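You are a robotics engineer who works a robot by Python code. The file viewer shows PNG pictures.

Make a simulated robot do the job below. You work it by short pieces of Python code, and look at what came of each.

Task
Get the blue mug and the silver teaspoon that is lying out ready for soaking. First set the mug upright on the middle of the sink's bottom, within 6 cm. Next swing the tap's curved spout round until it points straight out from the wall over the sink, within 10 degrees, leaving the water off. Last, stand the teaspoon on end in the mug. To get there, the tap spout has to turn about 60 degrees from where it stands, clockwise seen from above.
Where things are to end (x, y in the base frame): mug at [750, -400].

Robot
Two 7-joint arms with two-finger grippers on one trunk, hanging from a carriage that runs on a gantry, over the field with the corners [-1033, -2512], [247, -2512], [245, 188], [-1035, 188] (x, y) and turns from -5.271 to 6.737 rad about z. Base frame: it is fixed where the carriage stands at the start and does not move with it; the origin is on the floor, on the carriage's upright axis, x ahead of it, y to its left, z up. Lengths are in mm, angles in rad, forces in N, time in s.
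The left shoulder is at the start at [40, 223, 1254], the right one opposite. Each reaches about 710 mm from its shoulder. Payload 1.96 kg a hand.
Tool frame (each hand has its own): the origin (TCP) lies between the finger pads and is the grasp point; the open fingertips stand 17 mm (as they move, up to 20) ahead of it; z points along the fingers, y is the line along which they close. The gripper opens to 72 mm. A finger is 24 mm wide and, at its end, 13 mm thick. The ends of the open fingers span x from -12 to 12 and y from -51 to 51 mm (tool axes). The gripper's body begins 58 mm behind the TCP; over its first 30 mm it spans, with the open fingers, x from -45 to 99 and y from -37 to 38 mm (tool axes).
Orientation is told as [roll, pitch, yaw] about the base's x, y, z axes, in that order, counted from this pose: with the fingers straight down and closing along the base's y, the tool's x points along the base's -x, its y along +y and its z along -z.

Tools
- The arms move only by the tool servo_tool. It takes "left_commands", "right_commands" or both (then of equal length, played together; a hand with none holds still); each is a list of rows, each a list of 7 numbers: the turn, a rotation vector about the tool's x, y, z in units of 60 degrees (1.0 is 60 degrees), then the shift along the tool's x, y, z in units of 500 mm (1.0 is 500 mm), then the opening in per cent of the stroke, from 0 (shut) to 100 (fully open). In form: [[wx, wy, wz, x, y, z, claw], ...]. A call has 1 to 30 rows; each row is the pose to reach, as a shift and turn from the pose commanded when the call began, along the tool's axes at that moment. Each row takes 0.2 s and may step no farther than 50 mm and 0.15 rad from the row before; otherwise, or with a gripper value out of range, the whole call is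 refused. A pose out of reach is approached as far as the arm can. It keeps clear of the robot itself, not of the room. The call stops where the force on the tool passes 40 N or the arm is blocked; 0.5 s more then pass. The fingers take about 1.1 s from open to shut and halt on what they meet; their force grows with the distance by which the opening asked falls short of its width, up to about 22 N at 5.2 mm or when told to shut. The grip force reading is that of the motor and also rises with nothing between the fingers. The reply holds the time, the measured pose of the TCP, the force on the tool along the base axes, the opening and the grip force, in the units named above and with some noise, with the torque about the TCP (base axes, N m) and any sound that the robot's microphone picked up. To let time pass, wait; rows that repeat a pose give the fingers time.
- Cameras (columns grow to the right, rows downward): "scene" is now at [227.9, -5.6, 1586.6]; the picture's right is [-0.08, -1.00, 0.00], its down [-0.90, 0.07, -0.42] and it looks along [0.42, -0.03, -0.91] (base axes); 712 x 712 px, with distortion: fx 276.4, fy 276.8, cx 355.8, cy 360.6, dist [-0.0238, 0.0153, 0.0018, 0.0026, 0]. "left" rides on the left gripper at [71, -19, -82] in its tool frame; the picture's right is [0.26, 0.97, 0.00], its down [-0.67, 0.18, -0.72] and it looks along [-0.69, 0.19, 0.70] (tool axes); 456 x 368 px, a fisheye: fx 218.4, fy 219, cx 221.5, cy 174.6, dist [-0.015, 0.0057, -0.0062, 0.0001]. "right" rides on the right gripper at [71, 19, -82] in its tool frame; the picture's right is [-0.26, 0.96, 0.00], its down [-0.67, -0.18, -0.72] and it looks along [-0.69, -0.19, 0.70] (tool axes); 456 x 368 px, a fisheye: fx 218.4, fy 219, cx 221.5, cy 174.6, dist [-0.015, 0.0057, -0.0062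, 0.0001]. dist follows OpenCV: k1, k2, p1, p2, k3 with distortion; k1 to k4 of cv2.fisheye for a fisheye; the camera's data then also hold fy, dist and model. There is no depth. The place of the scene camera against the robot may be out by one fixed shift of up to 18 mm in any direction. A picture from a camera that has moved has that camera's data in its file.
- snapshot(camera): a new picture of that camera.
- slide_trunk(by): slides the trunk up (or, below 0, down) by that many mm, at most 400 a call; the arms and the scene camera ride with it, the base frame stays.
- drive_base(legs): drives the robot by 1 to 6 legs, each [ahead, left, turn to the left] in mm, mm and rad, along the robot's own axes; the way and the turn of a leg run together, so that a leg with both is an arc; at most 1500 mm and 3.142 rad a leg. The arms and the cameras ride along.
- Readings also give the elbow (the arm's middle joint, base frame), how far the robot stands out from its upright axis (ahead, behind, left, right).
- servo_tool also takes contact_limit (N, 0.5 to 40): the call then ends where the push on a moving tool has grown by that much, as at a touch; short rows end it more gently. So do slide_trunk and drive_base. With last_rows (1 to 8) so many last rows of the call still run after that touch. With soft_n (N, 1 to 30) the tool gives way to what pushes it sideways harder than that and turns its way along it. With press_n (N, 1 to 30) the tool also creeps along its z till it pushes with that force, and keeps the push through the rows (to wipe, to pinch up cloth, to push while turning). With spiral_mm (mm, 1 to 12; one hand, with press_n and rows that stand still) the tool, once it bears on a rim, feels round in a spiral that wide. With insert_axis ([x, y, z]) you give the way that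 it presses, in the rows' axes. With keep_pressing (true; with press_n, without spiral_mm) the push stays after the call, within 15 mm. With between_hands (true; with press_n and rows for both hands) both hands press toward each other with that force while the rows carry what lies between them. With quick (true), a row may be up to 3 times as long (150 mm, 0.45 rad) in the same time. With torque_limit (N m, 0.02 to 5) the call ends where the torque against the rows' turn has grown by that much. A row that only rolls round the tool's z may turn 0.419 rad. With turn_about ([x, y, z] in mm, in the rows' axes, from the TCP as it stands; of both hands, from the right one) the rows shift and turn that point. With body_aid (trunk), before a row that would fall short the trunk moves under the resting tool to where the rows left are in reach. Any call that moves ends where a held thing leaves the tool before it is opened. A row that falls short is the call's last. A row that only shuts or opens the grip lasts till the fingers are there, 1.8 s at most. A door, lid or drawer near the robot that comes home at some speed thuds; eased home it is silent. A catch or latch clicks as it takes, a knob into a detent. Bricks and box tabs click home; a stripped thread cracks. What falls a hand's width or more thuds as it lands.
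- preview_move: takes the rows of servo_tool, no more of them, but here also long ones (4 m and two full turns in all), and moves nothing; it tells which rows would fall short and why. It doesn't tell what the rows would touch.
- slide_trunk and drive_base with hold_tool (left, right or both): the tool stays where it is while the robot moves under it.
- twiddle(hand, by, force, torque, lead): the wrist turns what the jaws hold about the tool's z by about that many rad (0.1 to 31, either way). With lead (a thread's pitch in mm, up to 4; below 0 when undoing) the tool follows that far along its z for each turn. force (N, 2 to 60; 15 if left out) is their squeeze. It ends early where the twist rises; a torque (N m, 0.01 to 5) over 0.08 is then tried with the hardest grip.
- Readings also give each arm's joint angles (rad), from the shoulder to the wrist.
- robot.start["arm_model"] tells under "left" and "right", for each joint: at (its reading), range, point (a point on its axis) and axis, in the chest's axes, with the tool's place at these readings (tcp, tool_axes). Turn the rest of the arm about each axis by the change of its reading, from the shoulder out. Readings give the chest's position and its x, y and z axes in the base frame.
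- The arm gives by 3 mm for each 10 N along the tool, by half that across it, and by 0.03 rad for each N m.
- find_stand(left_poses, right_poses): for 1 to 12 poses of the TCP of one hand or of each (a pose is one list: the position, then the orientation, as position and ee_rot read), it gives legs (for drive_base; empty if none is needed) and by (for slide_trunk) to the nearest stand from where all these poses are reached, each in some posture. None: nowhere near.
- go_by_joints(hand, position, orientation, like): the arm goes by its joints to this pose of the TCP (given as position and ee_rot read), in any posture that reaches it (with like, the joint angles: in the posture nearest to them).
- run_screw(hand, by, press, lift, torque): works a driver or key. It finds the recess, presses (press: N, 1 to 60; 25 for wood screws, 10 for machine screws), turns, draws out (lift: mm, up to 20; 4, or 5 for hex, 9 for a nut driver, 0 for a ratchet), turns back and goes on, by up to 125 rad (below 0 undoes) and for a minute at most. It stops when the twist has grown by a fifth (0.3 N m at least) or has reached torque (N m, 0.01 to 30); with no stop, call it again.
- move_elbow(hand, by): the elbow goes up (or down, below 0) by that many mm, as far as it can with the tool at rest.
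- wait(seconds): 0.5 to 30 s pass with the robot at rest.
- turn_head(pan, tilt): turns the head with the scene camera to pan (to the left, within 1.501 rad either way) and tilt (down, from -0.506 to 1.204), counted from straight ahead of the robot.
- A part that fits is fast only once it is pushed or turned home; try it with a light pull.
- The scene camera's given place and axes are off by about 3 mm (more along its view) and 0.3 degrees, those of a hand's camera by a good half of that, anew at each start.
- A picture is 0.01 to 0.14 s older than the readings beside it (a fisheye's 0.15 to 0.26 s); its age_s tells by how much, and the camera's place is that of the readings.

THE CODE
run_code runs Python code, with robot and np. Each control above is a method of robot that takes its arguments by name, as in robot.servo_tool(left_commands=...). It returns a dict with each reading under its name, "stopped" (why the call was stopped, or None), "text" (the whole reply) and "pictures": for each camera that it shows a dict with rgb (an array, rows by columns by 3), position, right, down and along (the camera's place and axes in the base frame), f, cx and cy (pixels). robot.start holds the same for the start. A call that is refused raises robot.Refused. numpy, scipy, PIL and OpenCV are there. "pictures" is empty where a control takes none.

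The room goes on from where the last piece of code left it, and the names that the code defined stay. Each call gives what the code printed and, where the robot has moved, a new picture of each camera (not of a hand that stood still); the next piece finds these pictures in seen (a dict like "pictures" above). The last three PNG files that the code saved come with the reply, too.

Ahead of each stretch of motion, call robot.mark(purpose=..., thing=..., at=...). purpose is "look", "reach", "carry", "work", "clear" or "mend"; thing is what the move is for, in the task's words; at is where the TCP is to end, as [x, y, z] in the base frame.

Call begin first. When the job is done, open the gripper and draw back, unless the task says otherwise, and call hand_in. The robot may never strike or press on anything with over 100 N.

Request:
begin()

```text
The code runs in /workdir/runs/start0.
time: 0.0
left_position: [304.3, 398.9, 1281.2]
left_ee_rot: [0.0, -0.001, 0.0]
left_contact_force: [0.3, -0.1, -0.3]
left_wrist_torque: [-0.02, 0.0, -0.01]
left_width: 71.9
left_gripper_force: 0.0
left_joint angles: [2.786, -0.11, -1.084, 1.695, -1.086, -1.155, -0.002]
left_elbow: [142.9, 219.0, 1494.5]
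right_position: [435.2, -264.0, 1317.0]
right_ee_rot: [0.002, 0.0, -0.001]
right_contact_force: [-0.2, -0.2, 0.0]
right_wrist_torque: [0.06, -0.01, 0.02]
right_width: 71.9
right_gripper_force: 0.1
right_joint angles: [2.73, 0.035, 0.024, 1.229, 0.541, -1.491, -0.531]
right_elbow: [168.9, -232.6, 1481.0]
trunk travel left (down, up): [-577.0, 263.0]
robot x, y, heading: [-2.5, 2.9, 0.001]
stands out: [482.0, 94.0, 451.0, 317.0]
chest position: [-0.3, 0.8, 1254.0]
chest axes: [[1.0, 0.0, 0.0], [0.0, 1.0, 0.0], [0.0, 0.0, 1.0]]
head pan, tilt: [-0.082, 1.136]
at 0 s; pictures: scene, right, left
```

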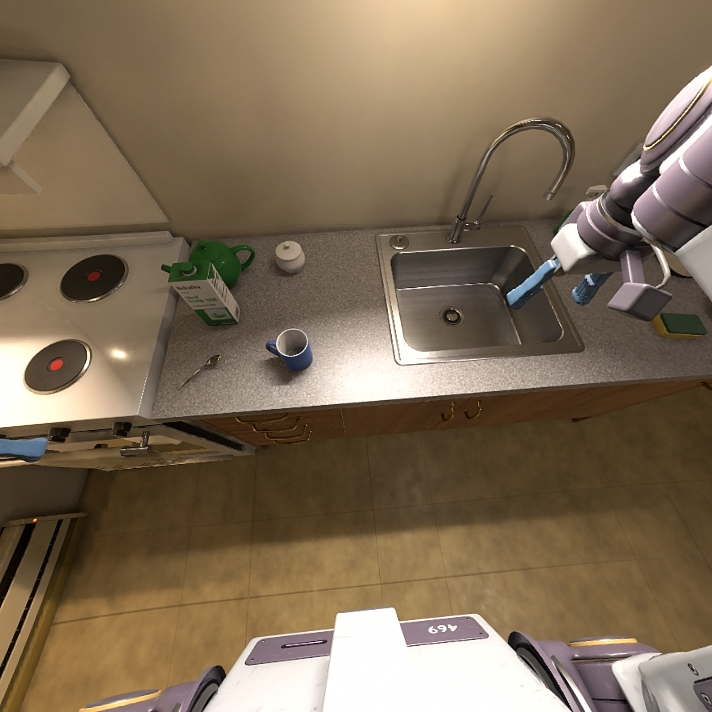

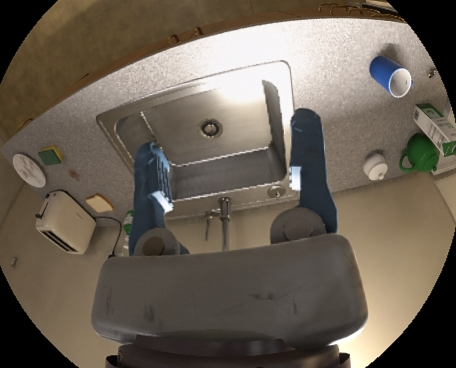

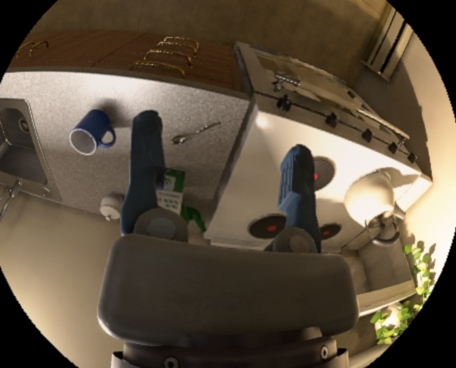

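```python
import cv2, json
from PIL import Image
S=robot.start
print(S.keys())
for k,p in S['pictures'].items():
    print(k,{a:(b if a!='rgb' else b.shape) for a,b in p.items()})
print(S['arm_model'])
def save(rgb,name,box=None,s=1):
    im=Image.fromarray(np.asarray(rgb).astype(np.uint8))
    if box: im=im.crop(box)
    im=im.resize((int(im.width*s),int(im.height*s)),Image.BICUBIC)
    im.save(name)
P=S['pictures']
save(P['scene']['rgb'],'a.png',(140,220,340,420),5)
save(P['scene']['rgb'],'b.png',(360,100,640,380),4)
save(P['right']['rgb'],'c.png',None,2.5)
```

```text
dict_keys(['stopped', 'text', 'time', 'left_position', 'left_ee_rot', 'left_contact_force', 'left_wrist_torque', 'left_width', 'left_gripper_force', 'left_joint angles', 'left_elbow', 'right_position', 'right_ee_rot', 'right_contact_force', 'right_wrist_torque', 'right_width', 'right_gripper_force', 'right_joint angles', 'right_elbow', 'trunk travel left (down, up)', 'robot x, y, heading', 'stands out', 'chest position', 'chest axes', 'head pan, tilt', 'pictures', 'arm_model'])
scene {'position': array([ 227.9,   -5.6, 1586.6]), 'right': array([-0.0824, -0.9966,  0.    ]), 'down': array([-0.9042,  0.0747, -0.4206]), 'along': array([ 0.4192, -0.0346, -0.9073]), 'f': 276.4, 'cx': 355.8, 'cy': 360.6, 'fy': 276.8, 'dist': array([-0.0238,  0.0153,  0.0018,  0.0026,  0.    ]), 'model': 'radial', 'age_s': 0.086, 'rgb': (712, 712, 3)}
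right {'position': array([ 363.4, -245.3, 1398.7]), 'right': array([0.2625, 0.9649, 0.0015]), 'down': array([ 0.674 , -0.1844,  0.7154]), 'along': array([ 0.6905, -0.1868, -0.6987]), 'f': 218.4, 'cx': 221.5, 'cy': 174.6, 'fy': 219.0, 'dist': array([-0.015 ,  0.0057, -0.0062,  0.0001]), 'model': 'fisheye', 'age_s': 0.203, 'rgb': (368, 456, 3)}
left {'position': array([ 233.4,  379.4, 1362.4]), 'right': array([-0.2615,  0.9652, -0.    ]), 'down': array([0.6748, 0.1828, 0.7149]), 'along': array([ 0.69  ,  0.1869, -0.6993]), 'f': 218.4, 'cx': 221.5, 'cy': 174.6, 'fy': 219.0, 'dist': array([-0.015 ,  0.0057, -0.0062,  0.0001]), 'model': 'fisheye', 'age_s': 0.182, 'rgb': (368, 456, 3)}
{'left': {'at': [2.78485, -0.10943, -1.08385, 1.69559, -1.08542, -1.15628, -0.00192], 'range': [[-1.15192, 2.96706], [-0.40143, 2.56563], [-2.56563, 2.56563], [0.03491, 2.51327], [-1.46608, 1.46608], [-2.00713, 2.00713], [-3.00197, 3.00197]], 'point': [[40.0, 157.9, 0.0], [40.0, 222.7, 0.0], [67.1, 214.1, 72.8], [143.6, 218.6, 240.7], [241.5, 399.2, 227.7], [305.0, 399.3, 199.7], [305.0, 399.3, 144.7]], 'axis': [[0.0, -1.0, 0.0], [-0.937, 0.0, 0.3493], [-0.3472, 0.1092, -0.9314], [-0.8103, 0.4651, 0.3566], [0.4032, 0.0009, 0.9151], [0.0018, -1.0, 0.0002], [0.0004, 0.0002, 1.0]], 'slides': [False, False, False, False, False, False, False], 'tcp': [305.0, 399.3, 26.7], 'tool_axes': [[-1.0, 0.0001, 0.0004], [0.0001, 1.0, -0.0002], [-0.0004, -0.0002, -1.0]]}, 'right': {'at': [2.72917, 0.03543, 0.02443, 1.22819, 0.54035, -1.48981, -0.53023], 'range': [[-1.15192, 2.96706], [-0.40143, 2.56563], [-2.56563, 2.56563], [0.03491, 2.51327], [-1.46608, 1.46608], [-2.00713, 2.00713], [-3.00197, 3.00197]], 'point': [[40.0, -157.9, 0.0], [40.0, -222.7, 0.0], [71.3, -225.5, 71.6], [169.8, -231.2, 227.5], [375.2,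 -230.1, 241.1], [434.9, -265.2, 235.5], [434.9, -265.1, 180.5]], 'axis': [[0.0, -1.0, 0.0], [0.9162, 0.0, -0.4008], [0.4006, -0.0354, 0.9156], [-0.0081, 0.9991, 0.0422], [-0.0695, 0.0415, -0.9967], [-0.5062, -0.8624, -0.0007], [0.0003, 0.0006, -1.0]], 'slides': [False, False, False, False, False, False, False], 'tcp': [435.0, -265.1, 62.5], 'tool_axes': [[-1.0, 0.0006, -0.0003], [0.0006, 1.0, 0.0006], [0.0003, 0.0006, -1.0]]}}
at 0 s; pictures: a.png, b.png, c.png
```

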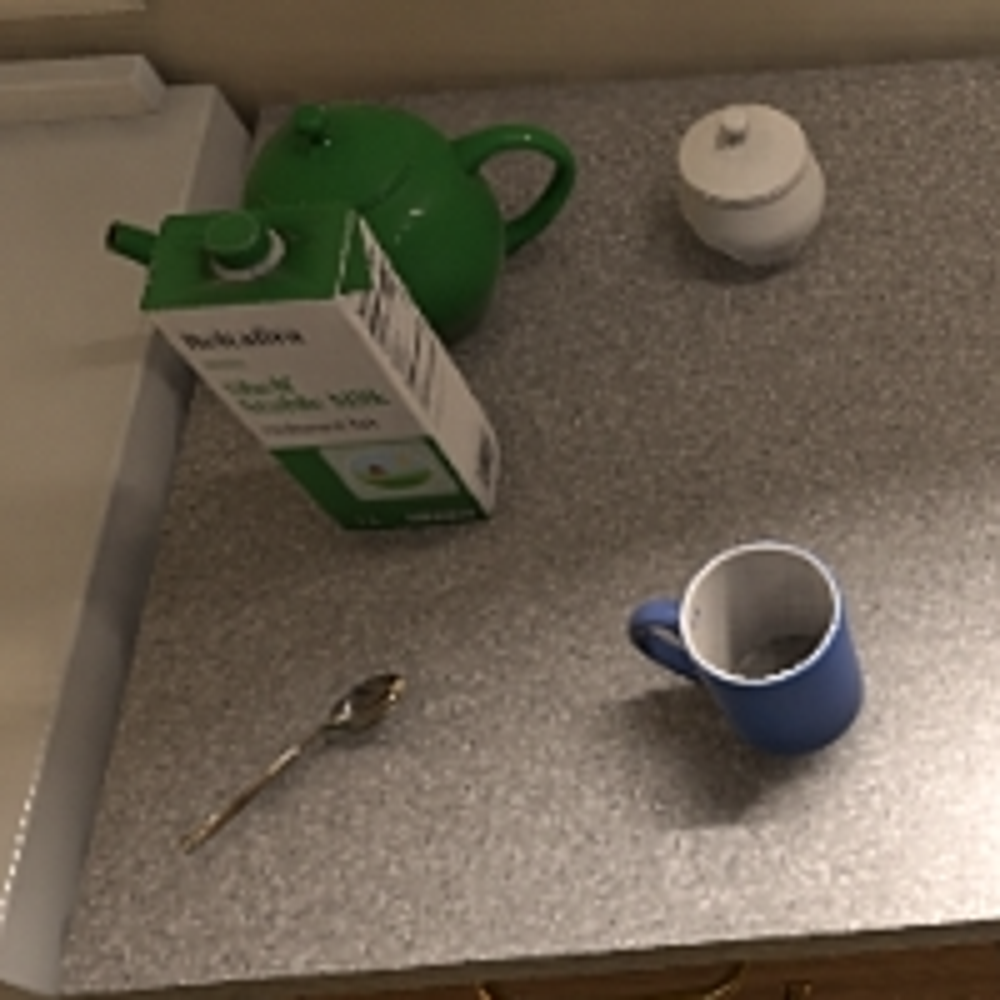

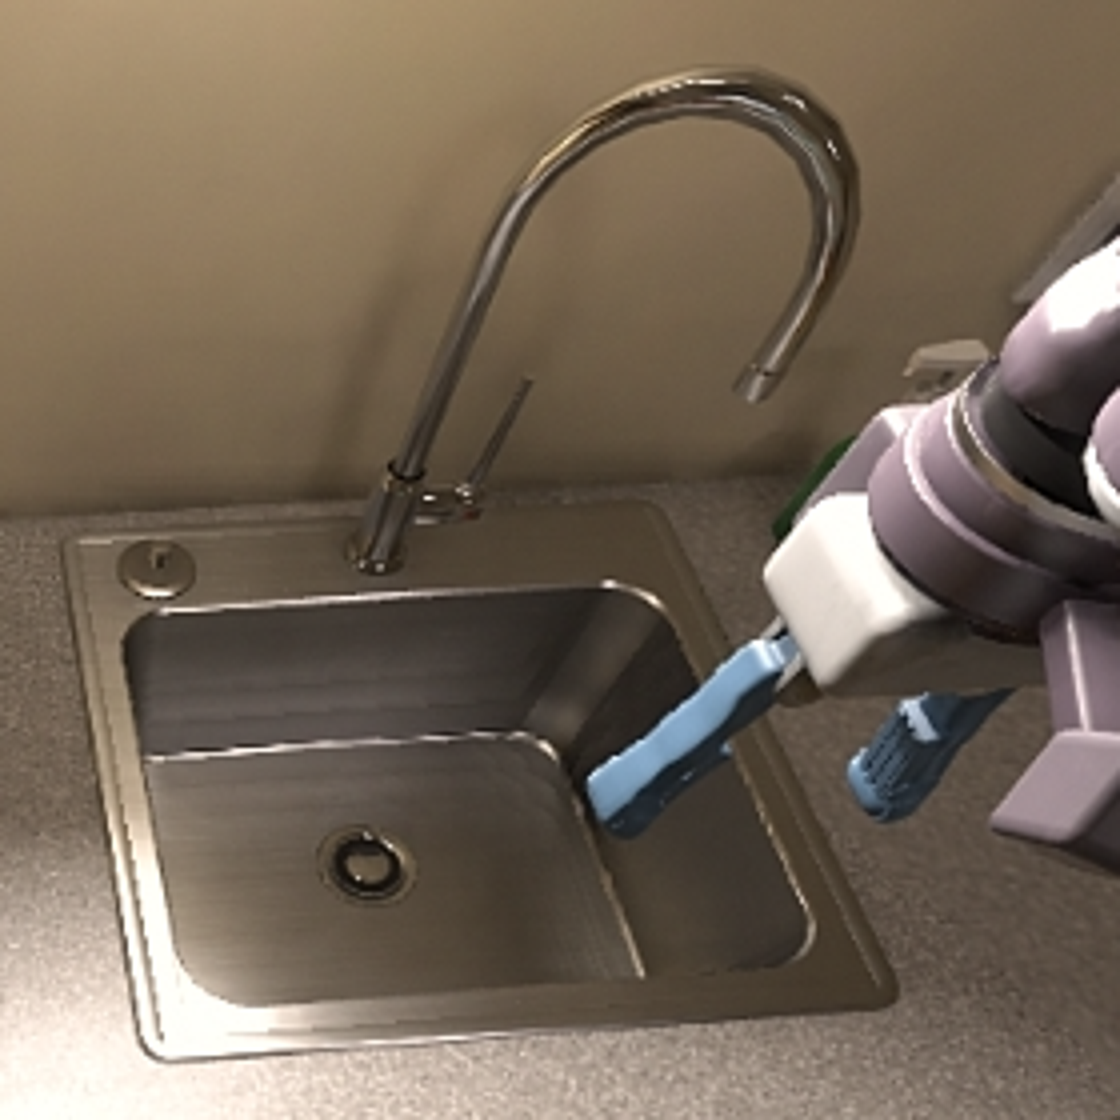

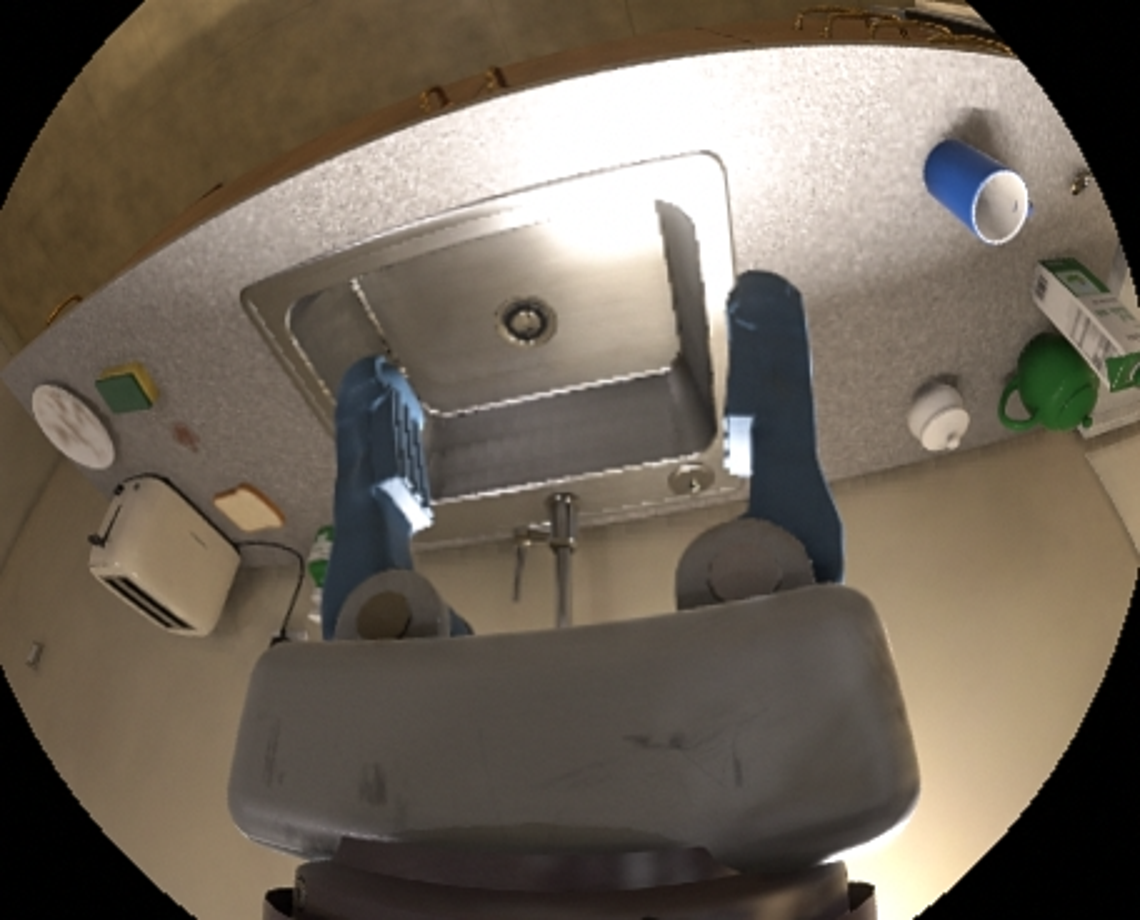

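```python
def Kof(p): return np.array([[p['f'],0,p['cx']],[0,p.get('fy',p['f']),p['cy']],[0,0,1.]])
def Rc(p): return np.stack([p['right'],p['down'],p['along']],1)
def ray(p,uv):
    pts=np.array([[uv]],float)
    if p['model']=='fisheye':
        # own solver
        x=(uv[0]-p['cx'])/p['f']; y=(uv[1]-p['cy'])/p['fy']
        td=np.hypot(x,y); k=p['dist']; t=td
        for i in range(30):
            t=td/(1+k[0]*t**2+k[1]*t**4+k[2]*t**6+k[3]*t**8)
        d=np.array([np.sin(t)*x/max(td,1e-9),np.sin(t)*y/max(td,1e-9),np.cos(t)])
    else:
        n=cv2.undistortPointsIter(pts,Kof(p),np.array(p['dist']),None,None,(3,100,1e-9))[0,0]
        d=np.array([n[0],n[1],1.])
    d=Rc(p)@d
    return np.array(p['position'],float),d/np.linalg.norm(d)
def proj(p,X):
    X=np.atleast_2d(np.array(X,float))
    c=(X-p['position'])@Rc(p)
    if p['model']=='fisheye':
        r=np.hypot(c[:,0],c[:,1]); t=np.arctan2(r,c[:,2]); k=p['dist']
        td=t*(1+k[0]*t**2+k[1]*t**4+k[2]*t**6+k[3]*t**8)
        return np.stack([p['cx']+p['f']*td*c[:,0]/r,p['cy']+p['fy']*td*c[:,1]/r],1)
    return cv2.projectPoints(c,np.zeros(3),np.zeros(3),Kof(p),np.array(p['dist']))[0][:,0]
def onz(p,uv,z):
    o,d=ray(p,uv); return o+d*(z-o[2])/d[2]
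def tri(*obs):
    A=np.zeros((3,3));b=np.zeros(3);rs=[]
    for p,uv in obs:
        o,d=ray(p,uv);M=np.eye(3)-np.outer(d,d);A+=M;b+=M@o;rs.append((o,M))
    X=np.linalg.solve(A,b)
    return X.round(1),[round(float(np.linalg.norm(M@(X-o))),1) for o,M in rs]
np.set_printoptions(suppress=True,precision=3)
save(P['left']['rgb'],'a.png',(50,90,250,200),6)
save(P['right']['rgb'],'b.png',(340,30,456,190),6)
save(P['right']['rgb'],'c.png',(80,50,320,260),5)
```

```text
at 0 s; pictures: a.png, b.png, c.png
```

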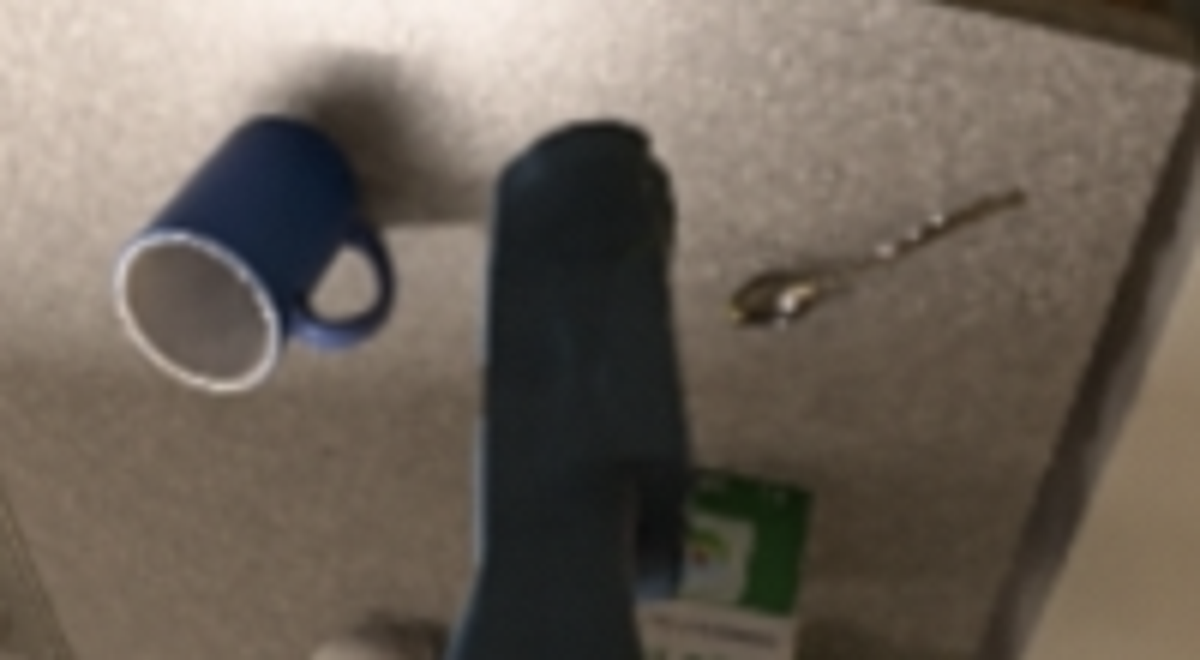

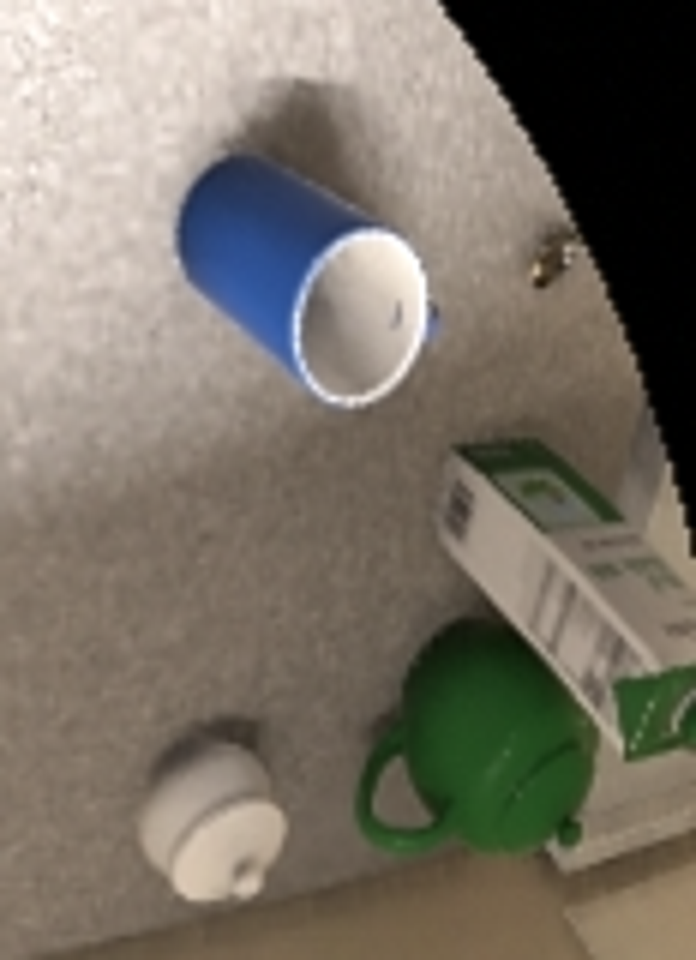

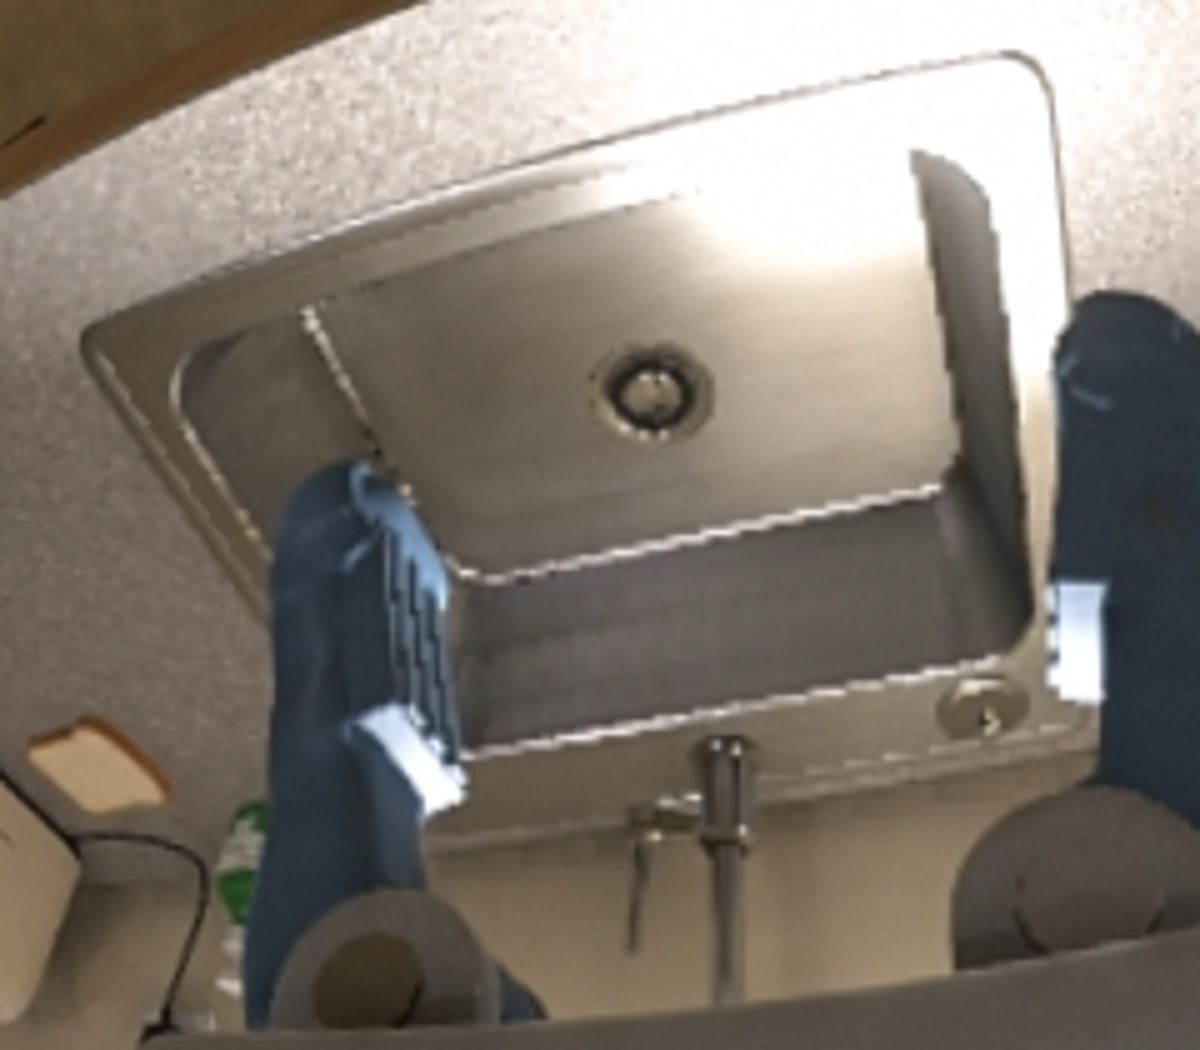

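```python
def px(box,s,u,v): return (box[0]+u/s-0.5,box[1]+v/s-0.5)
sc,L,R=P['scene'],P['left'],P['right']
a=lambda u,v:(sc,px((140,220),5,u,v)); b=lambda u,v:(sc,px((360,100),4,u,v))
l=lambda u,v:(L,px((50,90),6,u,v)); r1=lambda u,v:(R,px((340,30),6,u,v)); r2=lambda u,v:(R,px((80,50),5,u,v))
print('rim LR',tri(l(198,311),r1(360,317)))
print('rim all',tri(l(198,311),r1(360,317),a(760,613)))
print('spoon tip LR',tri(l(733,318),r1(535,287)), tri(l(733,318),a(402,680)))
print('spoon end',tri(l(1024,195),a(184,850)))
print('milk corner',tri(l(695,470),r1(455,446)),tri(l(695,470),r1(455,446),a(492,517)))
print('milk corner2',tri(l(813,490),r1(535,437)),tri(l(813,490),r1(535,437),a(341,529)))
print('sugar knob',tri(r1(247,882),a(734,123)))
print('drain',tri(r2(653,393),b(366,864)))
print('plug',tri(r2(983,706),b(157,571)))
print('tap base',tri(r2(727,752),b(374,555)))
print('lever tip',tri(r2(632,950),b(528,379)))
print('sink corner',tri(r2(1030,57),b(148,1055)))
print('sink corner',tri(r2(83,340),b(895,1000)))
save(P['left']['rgb'],'a.png',(0,80,130,240),6)
```

```text
rim LR (array([ 568.4,  129.7, 1001.3]), [0.7, 0.7])
rim all (array([ 566.4,  127.4, 1000. ]), [2.6, 3.6, 6.0])
spoon tip LR (array([592. , 343.3, 920.8]), [2.4, 2.4]) (array([590.4, 340.9, 912.4]), [4.5, 4.5])
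spoon end (array([504.6, 449. , 903.2]), [4.6, 4.6])
milk corner (array([709.8, 331.8, 894. ]), [1.5, 1.5]) (array([708.6, 324.1, 891.2]), [9.0, 6.4, 14.4])
milk corner2 (array([698.1, 393. , 906. ]), [0.0, 0.0]) (array([696. , 392.2, 905.5]), [1.9, 2.0, 3.8])
sugar knob (array([ 893.1,  143.9, 1003.3]), [3.8, 3.8])
drain (array([ 768.3, -396.7,  746.7]), [0.7, 0.7])
plug (array([ 961.3, -210.4,  919.5]), [2.1, 2.1])
tap base (array([ 963.9, -395.2,  919.2]), [0.9, 0.9])
lever tip (array([ 966.4, -461.1, 1068.4]), [0.8, 0.8])
sink corner (array([ 525.1, -139. ,  911.8]), [2.0, 2.0])
sink corner (array([ 535.5, -681.8,  885.3]), [2.0, 2.0])
at 0 s; pictures: a.png
```

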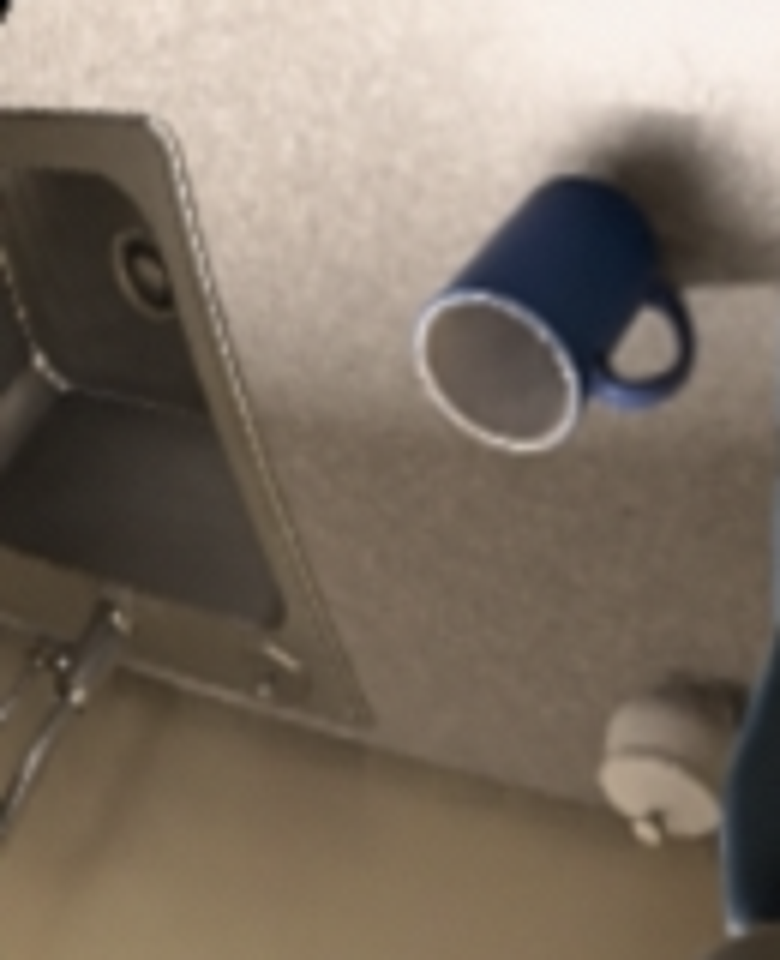

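```python
from scipy.optimize import least_squares
from scipy.spatial.transform import Rotation as Rot
l2=lambda u,v:(L,px((0,80),6,u,v))
feats={
'rim':[l(198,311),r1(360,317),a(760,613)],
'spoontip':[l(733,318),r1(535,287),a(402,680)],
'spoonend':[l(1024,195),a(184,850)],
'milk2':[l(813,490),r1(535,437),a(341,529)],
'milk1':[r1(455,446),a(492,517)],
'sugar':[r1(247,882),a(734,123),l2(646,830)],
'drain':[r2(653,393),b(366,864),l2(148,272)],
'plugknob':[r2(990,719),b(160,557),l2(265,690)],
'tapbase':[r2(727,752),b(374,555),l2(112,615)],
'collar':[r2(725,843),b(407,470),l2(68,695)],
'lever':[r2(632,950),b(528,379)],
'sinkc':[r2(1030,57),b(148,1055),l2(163,120)],
'sinkc2':[r2(83,340),b(895,1000)],
'teapotknob':[r1(570,828),a(311,122)],
}
def mod(p,dt,dr):
    q=dict(p);Rm=Rot.from_rotvec(dr).as_matrix()
    q['position']=np.array(p['position'])+dt
    for k in('right','down','along'): q[k]=Rm@p[k]
    return q
cams=[sc,L,R]
def idx(p): return [i for i,c in enumerate(cams) if c is p][0]
X0=np.concatenate([tri(*v)[0] for v in feats.values()])
def res(x):
    cs=[mod(c,x[6*i:6*i+3],x[6*i+3:6*i+6]) for i,c in enumerate(cams)]
    out=[x[0:3]/10,x[3:6]/0.004,x[6:9]/2,x[9:12]/0.004,x[12:15]/2,x[15:18]/0.004]
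    for j,v in enumerate(feats.values()):
        for p,uv in v: out.append((proj(cs[idx(p)],x[18+3*j:21+3*j])[0]-uv)/0.5)
    return np.concatenate(out)
sol=least_squares(res,np.concatenate([np.zeros(18),X0]),x_scale='jac',loss='soft_l1')
print(sol.x[:18].reshape(3,6), sol.cost)
cov=np.linalg.inv(sol.jac.T@sol.jac); sd=np.sqrt(np.diag(cov)); print(sd[:6])
for j,k in enumerate(feats): print(k,sol.x[18+3*j:21+3*j].round(1),sd[18+3*j:21+3*j].round(1))
```

```text
[[ 5.024  5.479  5.261  0.001  0.002 -0.003]
 [ 0.186 -0.073 -0.275  0.001 -0.     0.002]
 [-0.371 -0.119  0.086 -0.001 -0.001  0.001]] 10.435995302062306
[3.06  3.853 3.575 0.003 0.004 0.003]
rim [ 568.7  130.  1000.4] [3.  2.6 3.4]
spoontip [590.9 343.5 919.4] [3.9 3.  4.9]
spoonend [504.8 450.3 910.9] [4.  3.5 6.4]
milk2 [698.2 395.  906.5] [5.1 3.6 5.7]
milk1 [692.4 304.2 916.6] [5.4 4.6 6.7]
sugar [904.6 150.8 997.7] [5.8 3.  4.3]
drain [ 780.1 -400.4  732.5] [6.4 5.3 8.4]
plugknob [ 973.8 -207.8  927. ] [7.6 3.7 5.9]
tapbase [ 982.6 -399.9  906.5] [8.8 5.4 6.9]
collar [ 989.8 -404.   982.7] [8.9 5.3 6.1]
lever [ 986.  -467.8 1059.2] [12.5  7.   7.6]
sinkc [ 529.5 -137.2  906.6] [3.  2.7 4.5]
sinkc2 [ 538.2 -682.6  884.2] [10.7 25.5 28.7]
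teapotknob [ 863.4  366.8 1052.9] [7.4 5.3 5.8]
at 0 s; pictures: none, as the robot has not moved
```

```python
CS=sol.x[:18].reshape(3,6)
sc2,L2,R2=[mod(c,CS[i,:3],CS[i,3:]) for i,c in enumerate(cams)]
def A(u,v,z): return onz(sc2,a(u,v)[1],z).round(1)
def B(u,v,z): return onz(sc2,b(u,v)[1],z).round(1)
for uv in [(679,615),(842,612),(765,541),(755,686),(630,622),(660,603),(665,630)]: print('rim',uv,A(*uv,1000))
print('handle',[A(630,622,z) for z in (960,975,990)], tri((L2,l(395,290)[1]),(sc2,a(630,625)[1])))
print('mug base',A(795,753,905),A(863,690,905))
print('spoon',A(184,850,908),A(402,680,915),A(325,733,912))
print('counter edge',A(200,988,905),A(900,925,905))
print('sink inner top',[B(*uv,907) for uv in [(150,800),(400,595),(760,800),(500,988),(126,640),(185,985),(620,585),(810,940)]])
print('sink bottom',[B(*uv,735) for uv in [(150,763),(520,738),(600,850),(640,970),(317,862),(416,866)]])
print('wall',B(100,512,905),B(700,480,905))
print('spout tip',[B(752,395,z) for z in (1100,1130,1160,1190,1220)])
def overlay(p,polys,name,box=None,s=4):
    im=Image.fromarray(p['rgb'].astype(np.uint8))
    if box is None: box=(0,0,im.width,im.height)
    im=im.crop(box); im=np.array(im.resize((int(im.width*s),int(im.height*s)),Image.BICUBIC))
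    for poly in polys:
        uv=(proj(p,poly)+0.5-np.array(box[:2]))*s
        for q in uv: 
            if np.all(np.abs(q)<1e4): cv2.circle(im,(int(q[0]),int(q[1])),2,(255,0,0),-1)
    Image.fromarray(im).save(name)
def circ(c,r,n=36): 
    t=np.linspace(0,2*np.pi,n,endpoint=False); return np.array(c)+np.stack([r*np.cos(t),r*np.sin(t),0*t],1)
pl=[circ([568.7,130,1000.4],37),circ([568.7,130,905],37)]
overlay(sc2,pl,'a.png',(250,310,330,390),10)
overlay(L2,pl,'b.png',(55,95,135,175),10)
overlay(R2,pl,'c.png',(350,40,430,120),10)
```

```text
rim (679, 615) [ 570.5  169.1 1000. ]
rim (842, 612) [ 565.1   89.5 1000. ]
rim (765, 541) [ 609.1  127.6 1000. ]
rim (755, 686) [ 528.7  131.4 1000. ]
rim (630, 622) [ 568.8  193.  1000. ]
rim (660, 603) [ 578.1  178.7 1000. ]
rim (665, 630) [ 562.8  175.6 1000. ]
handle [array([591.5, 206. , 960. ]), array([583. , 201.1, 975. ]), array([574.5, 196.2, 990. ])] (array([584. , 203.6, 958.4]), [6.0, 6.0])
mug base [534.  130.3 905. ] [568.5  92.9 905. ]
spoon [505.5 451.9 908. ] [592.  344.6 915. ] [565.  384.4 912. ]
counter edge [431.3 431.9 905. ] [433.9  76.6 905. ]
sink inner top [array([ 740.8, -168.5,  907. ]), array([ 934.1, -410.3,  907. ]), array([ 702.3, -632.3,  907. ]), array([ 560.4, -388.5,  907. ]), array([ 903.3, -172.9,  907. ]), array([ 581.3, -169.3,  907. ]), array([ 930.3, -599.6,  907. ]), array([ 579.8, -621. ,  907. ])]
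sink bottom [array([ 912.1, -217.3,  735. ]), array([ 912.3, -584. ,  735. ]), array([ 776.8, -620.1,  735. ]), array([ 649.8, -614.6,  735. ]), array([ 785.5, -354.2,  735. ]), array([ 773.5, -444.4,  735. ])]
wall [1057.4 -171.5  905. ] [1053.  -715.7  905. ]
spout tip [array([ 898.4, -577.2, 1100. ]), array([ 857.8, -542. , 1130. ]), array([ 817.2, -506.8, 1160. ]), array([ 776.6, -471.6, 1190. ]), array([ 736. , -436.4, 1220. ])]
at 0 s; pictures: a.png, b.png, c.png
```

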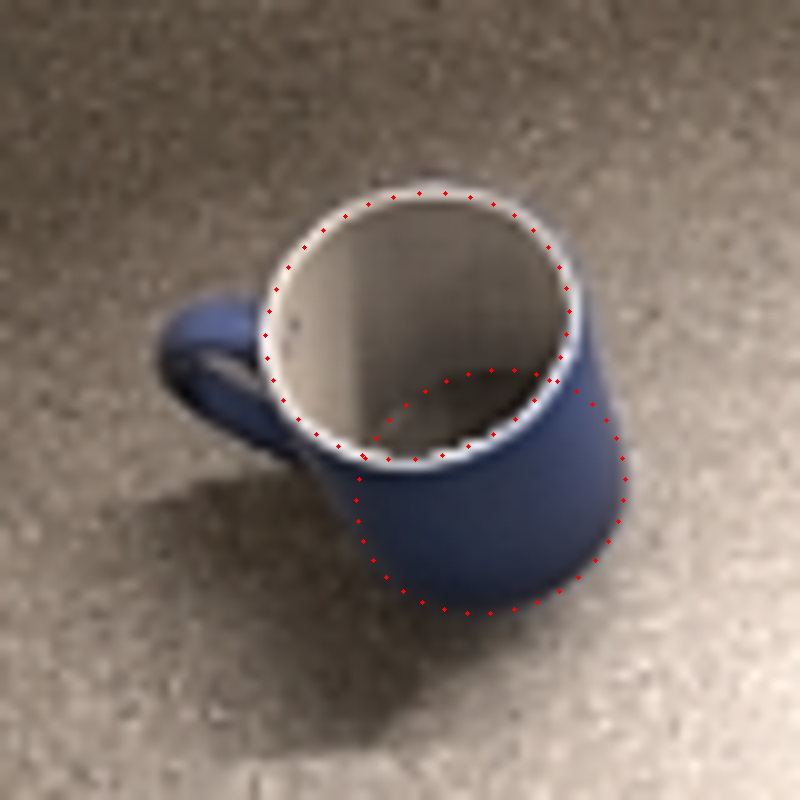

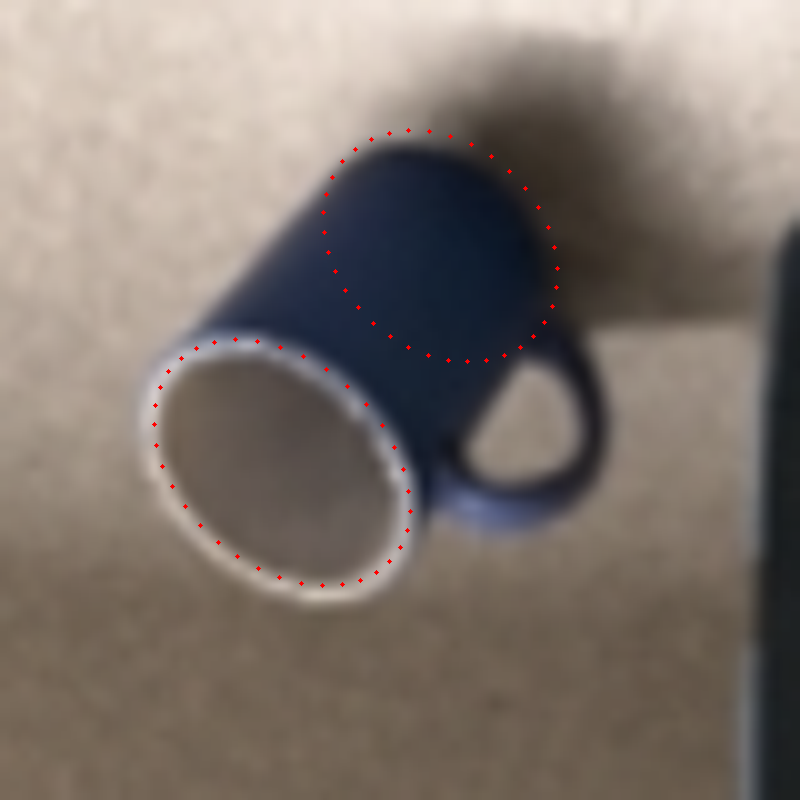

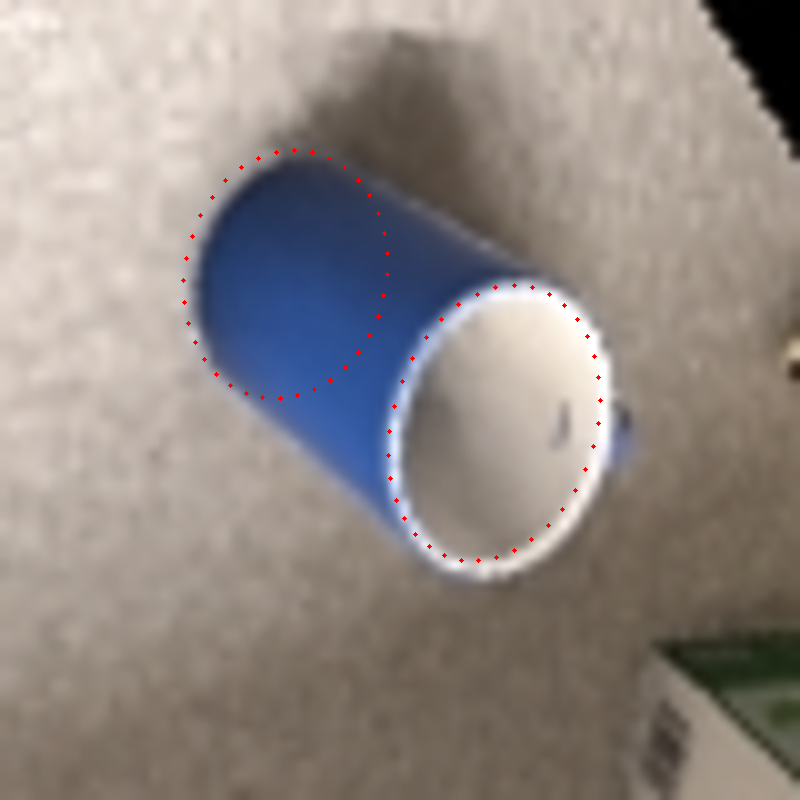

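```python
AM=S['arm_model']
R0=np.diag([-1.,1,-1])
def R_of(rpy): return Rot.from_euler('xyz',rpy).as_matrix()@R0
def rpy_of(Rm): return Rot.from_matrix(Rm@R0).as_euler('xyz')
def fk(h,q,chest=np.zeros(3),hd=0,pts=False):
    m=AM[h];Rm=np.eye(3);t=np.zeros(3);ps=[]
    for i in range(7):
        ax=np.array(m['axis'][i]);ax/=np.linalg.norm(ax);p=np.array(m['point'][i])
        ps.append(Rm@p+t)
        Ri=Rot.from_rotvec(ax*(q[i]-m['at'][i])).as_matrix()
        t=Rm@(p-Ri@p)+t;Rm=Rm@Ri
    Rb=Rot.from_rotvec([0,0,hd]).as_matrix()
    pos=Rb@(Rm@np.array(m['tcp'])+t)+chest;Rt=Rb@Rm@np.array(m['tool_axes']).T
    if pts: return pos,Rt,np.array(ps)@Rb.T+chest
    return pos,Rt
def ik(h,pos,Rt,chest,q0,hd=0,w=3.):
    rg=np.array(AM[h]['range'])
    def f(q):
        p,Rm=fk(h,q,chest,hd)
        return np.concatenate([p-pos,300*Rot.from_matrix(Rm@Rt.T).as_rotvec(),w*(q-q0)])
    s=least_squares(f,np.clip(q0,rg[:,0]+.06,rg[:,1]-.06),bounds=(rg[:,0]+.05,rg[:,1]-.05))
    return s.x,np.linalg.norm(s.fun[:3]),np.linalg.norm(s.fun[3:6])/300
def frame(z,x):
    z=np.array(z,float);z/=np.linalg.norm(z);x=np.array(x,float);x-=z*(x@z);x/=np.linalg.norm(x)
    return np.stack([x,np.cross(z,x),z],1)
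def onplane(p,uv,P0,n):
    o,d=ray(p,uv); return o+d*((np.array(P0)-o)@n)/(d@n)
tapc=np.array([984.,-401,0]);ang=np.radians(240);dr=np.array([np.cos(ang),np.sin(ang),0]);n=np.cross(dr,[0,0,1])
for uv in [(407,470),(460,340),(520,200),(600,122),(720,88),(800,120),(835,190),(820,280),(765,370),(750,397)]:
    X=onplane(sc2,b(*uv)[1],tapc,n);print(uv,X.round(),((X-tapc)@dr).round())
qL=np.array(S['left_joint angles']);qR=np.array(S['right_joint angles'])
s=np.array([0.627,-0.779,0]);dn=np.array([0,0,-1.])
for chest in ([100,100,1154],[150,150,1154],[200,150,1154],[150,200,1100],[150,150,1254],[240,200,1154]):
    chest=np.array(chest,float)
    q,e,er=ik('right',np.array([569,92,978.]),R0,chest,qR);print(chest,'R',q,round(e,1),round(er,3),fk('right',q,chest,pts=True)[2][3].round())
    le=np.radians(35);Rs=frame(s*np.sin(le)+dn*np.cos(le),s)
    for q7 in (2,-2):
        q0=qL.copy();q0[6]=q7
        q,e,er=ik('left',np.array([530,421,920.]),Rs,chest,q0);print('    L',q,round(e,1),round(er,3),fk('left',q,chest,pts=True)[2][3].round())
```

```text
(407, 470) [ 984. -401.  988.] -1.0
(460, 340) [ 983. -402. 1093.] 1.0
(520, 200) [ 982. -404. 1183.] 4.0
(600, 122) [ 969. -427. 1230.] 30.0
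(720, 88) [ 942. -473. 1256.] 83.0
(800, 120) [ 919. -514. 1250.] 130.0
(835, 190) [ 901. -546. 1223.] 167.0
(820, 280) [ 890. -564. 1179.] 188.0
(765, 370) [ 889. -566. 1124.] 191.0
(750, 397) [ 888. -568. 1106.] 192.0
[ 100.  100. 1154.] R [ 2.129 -0.31   0.536  1.073  0.556 -0.981  0.065] 0.0 0.0 [ 359.  -30. 1263.]
    L [ 2.162  0.301 -0.582  1.674 -0.967 -0.229  2.059] 0.0 0.0 [ 356.  414. 1271.]
    L [ 1.427  0.384 -2.085  0.085 -1.416  1.197 -2.87 ] 75.1 0.141 [ 372.  443. 1134.]
[ 150.  150. 1154.] R [ 2.332 -0.113  0.573  1.568  0.467 -0.758  0.154] 0.1 0.0 [ 392.  -28. 1315.]
    L [ 2.228  0.138 -0.621  2.026 -1.001 -0.043  1.935] 0.1 0.0 [ 406.  424. 1293.]
    L [ 0.38  -0.351 -2.516  2.006 -0.232  1.957 -1.642] 40.3 0.101 [304. 298. 930.]
[ 200.  150. 1154.] R [ 2.446 -0.075  0.625  1.825  0.424 -0.646  0.278] 0.1 0.0 [ 423.  -37. 1338.]
    L [ 2.264  0.162 -0.704  2.235 -1.04  -0.005  1.729] 0.1 0.0 [ 449.  432. 1300.]
    L [ 0.252 -0.351 -2.516  2.117 -0.361  1.957 -1.796] 62.0 0.139 [324. 298. 917.]
[ 150.  200. 1100.] R [ 2.498  0.007  0.511  1.65   0.474 -0.858  0.048] 0.1 0.0 [ 366.  -11. 1294.]
    L [ 2.414 -0.084 -0.604  2.165 -1.026 -0.054  2.095] 0.1 0.0 [ 381.  416. 1280.]
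    L [ 1.892 -0.351 -1.069  1.117 -1.416 -0.049 -2.952] 141.1 0.331 [ 434.  356. 1167.]
[ 150.  150. 1254.] R [ 2.065 -0.171  0.495  1.495  0.421 -0.557  0.158] 0.1 0.0 [ 426.  -15. 1353.]
    L [ 1.877  0.235 -0.477  1.807 -0.963  0.125  1.896] 0.1 0.0 [ 436.  446. 1306.]
    L [ 0.322 -0.351 -2.437  1.862 -0.442  1.902 -1.956] 0.2 0.0 [ 290.  300. 1023.]
[ 240.  200. 1154.] R [ 2.58   0.039  0.545  2.108  0.36  -0.527  0.27 ] 0.1 0.0 [ 439.  -18. 1362.]
    L [ 2.063 -0.151 -0.86   2.463 -1.416  0.182  1.64 ] 2.4 0.004 [ 518.  404. 1261.]
    L [ 0.183 -0.351 -2.516  2.131 -0.458  1.957 -1.908] 108.0 0.121 [348. 348. 912.]
at 0 s; pictures: none, as the robot has not moved
```

```python
save(sc['rgb'],'a.png',(90,220,250,460),5)
save(L['rgb'],'b.png',(160,20,320,260),5)
```

```text
at 0 s; pictures: a.png, b.png
```

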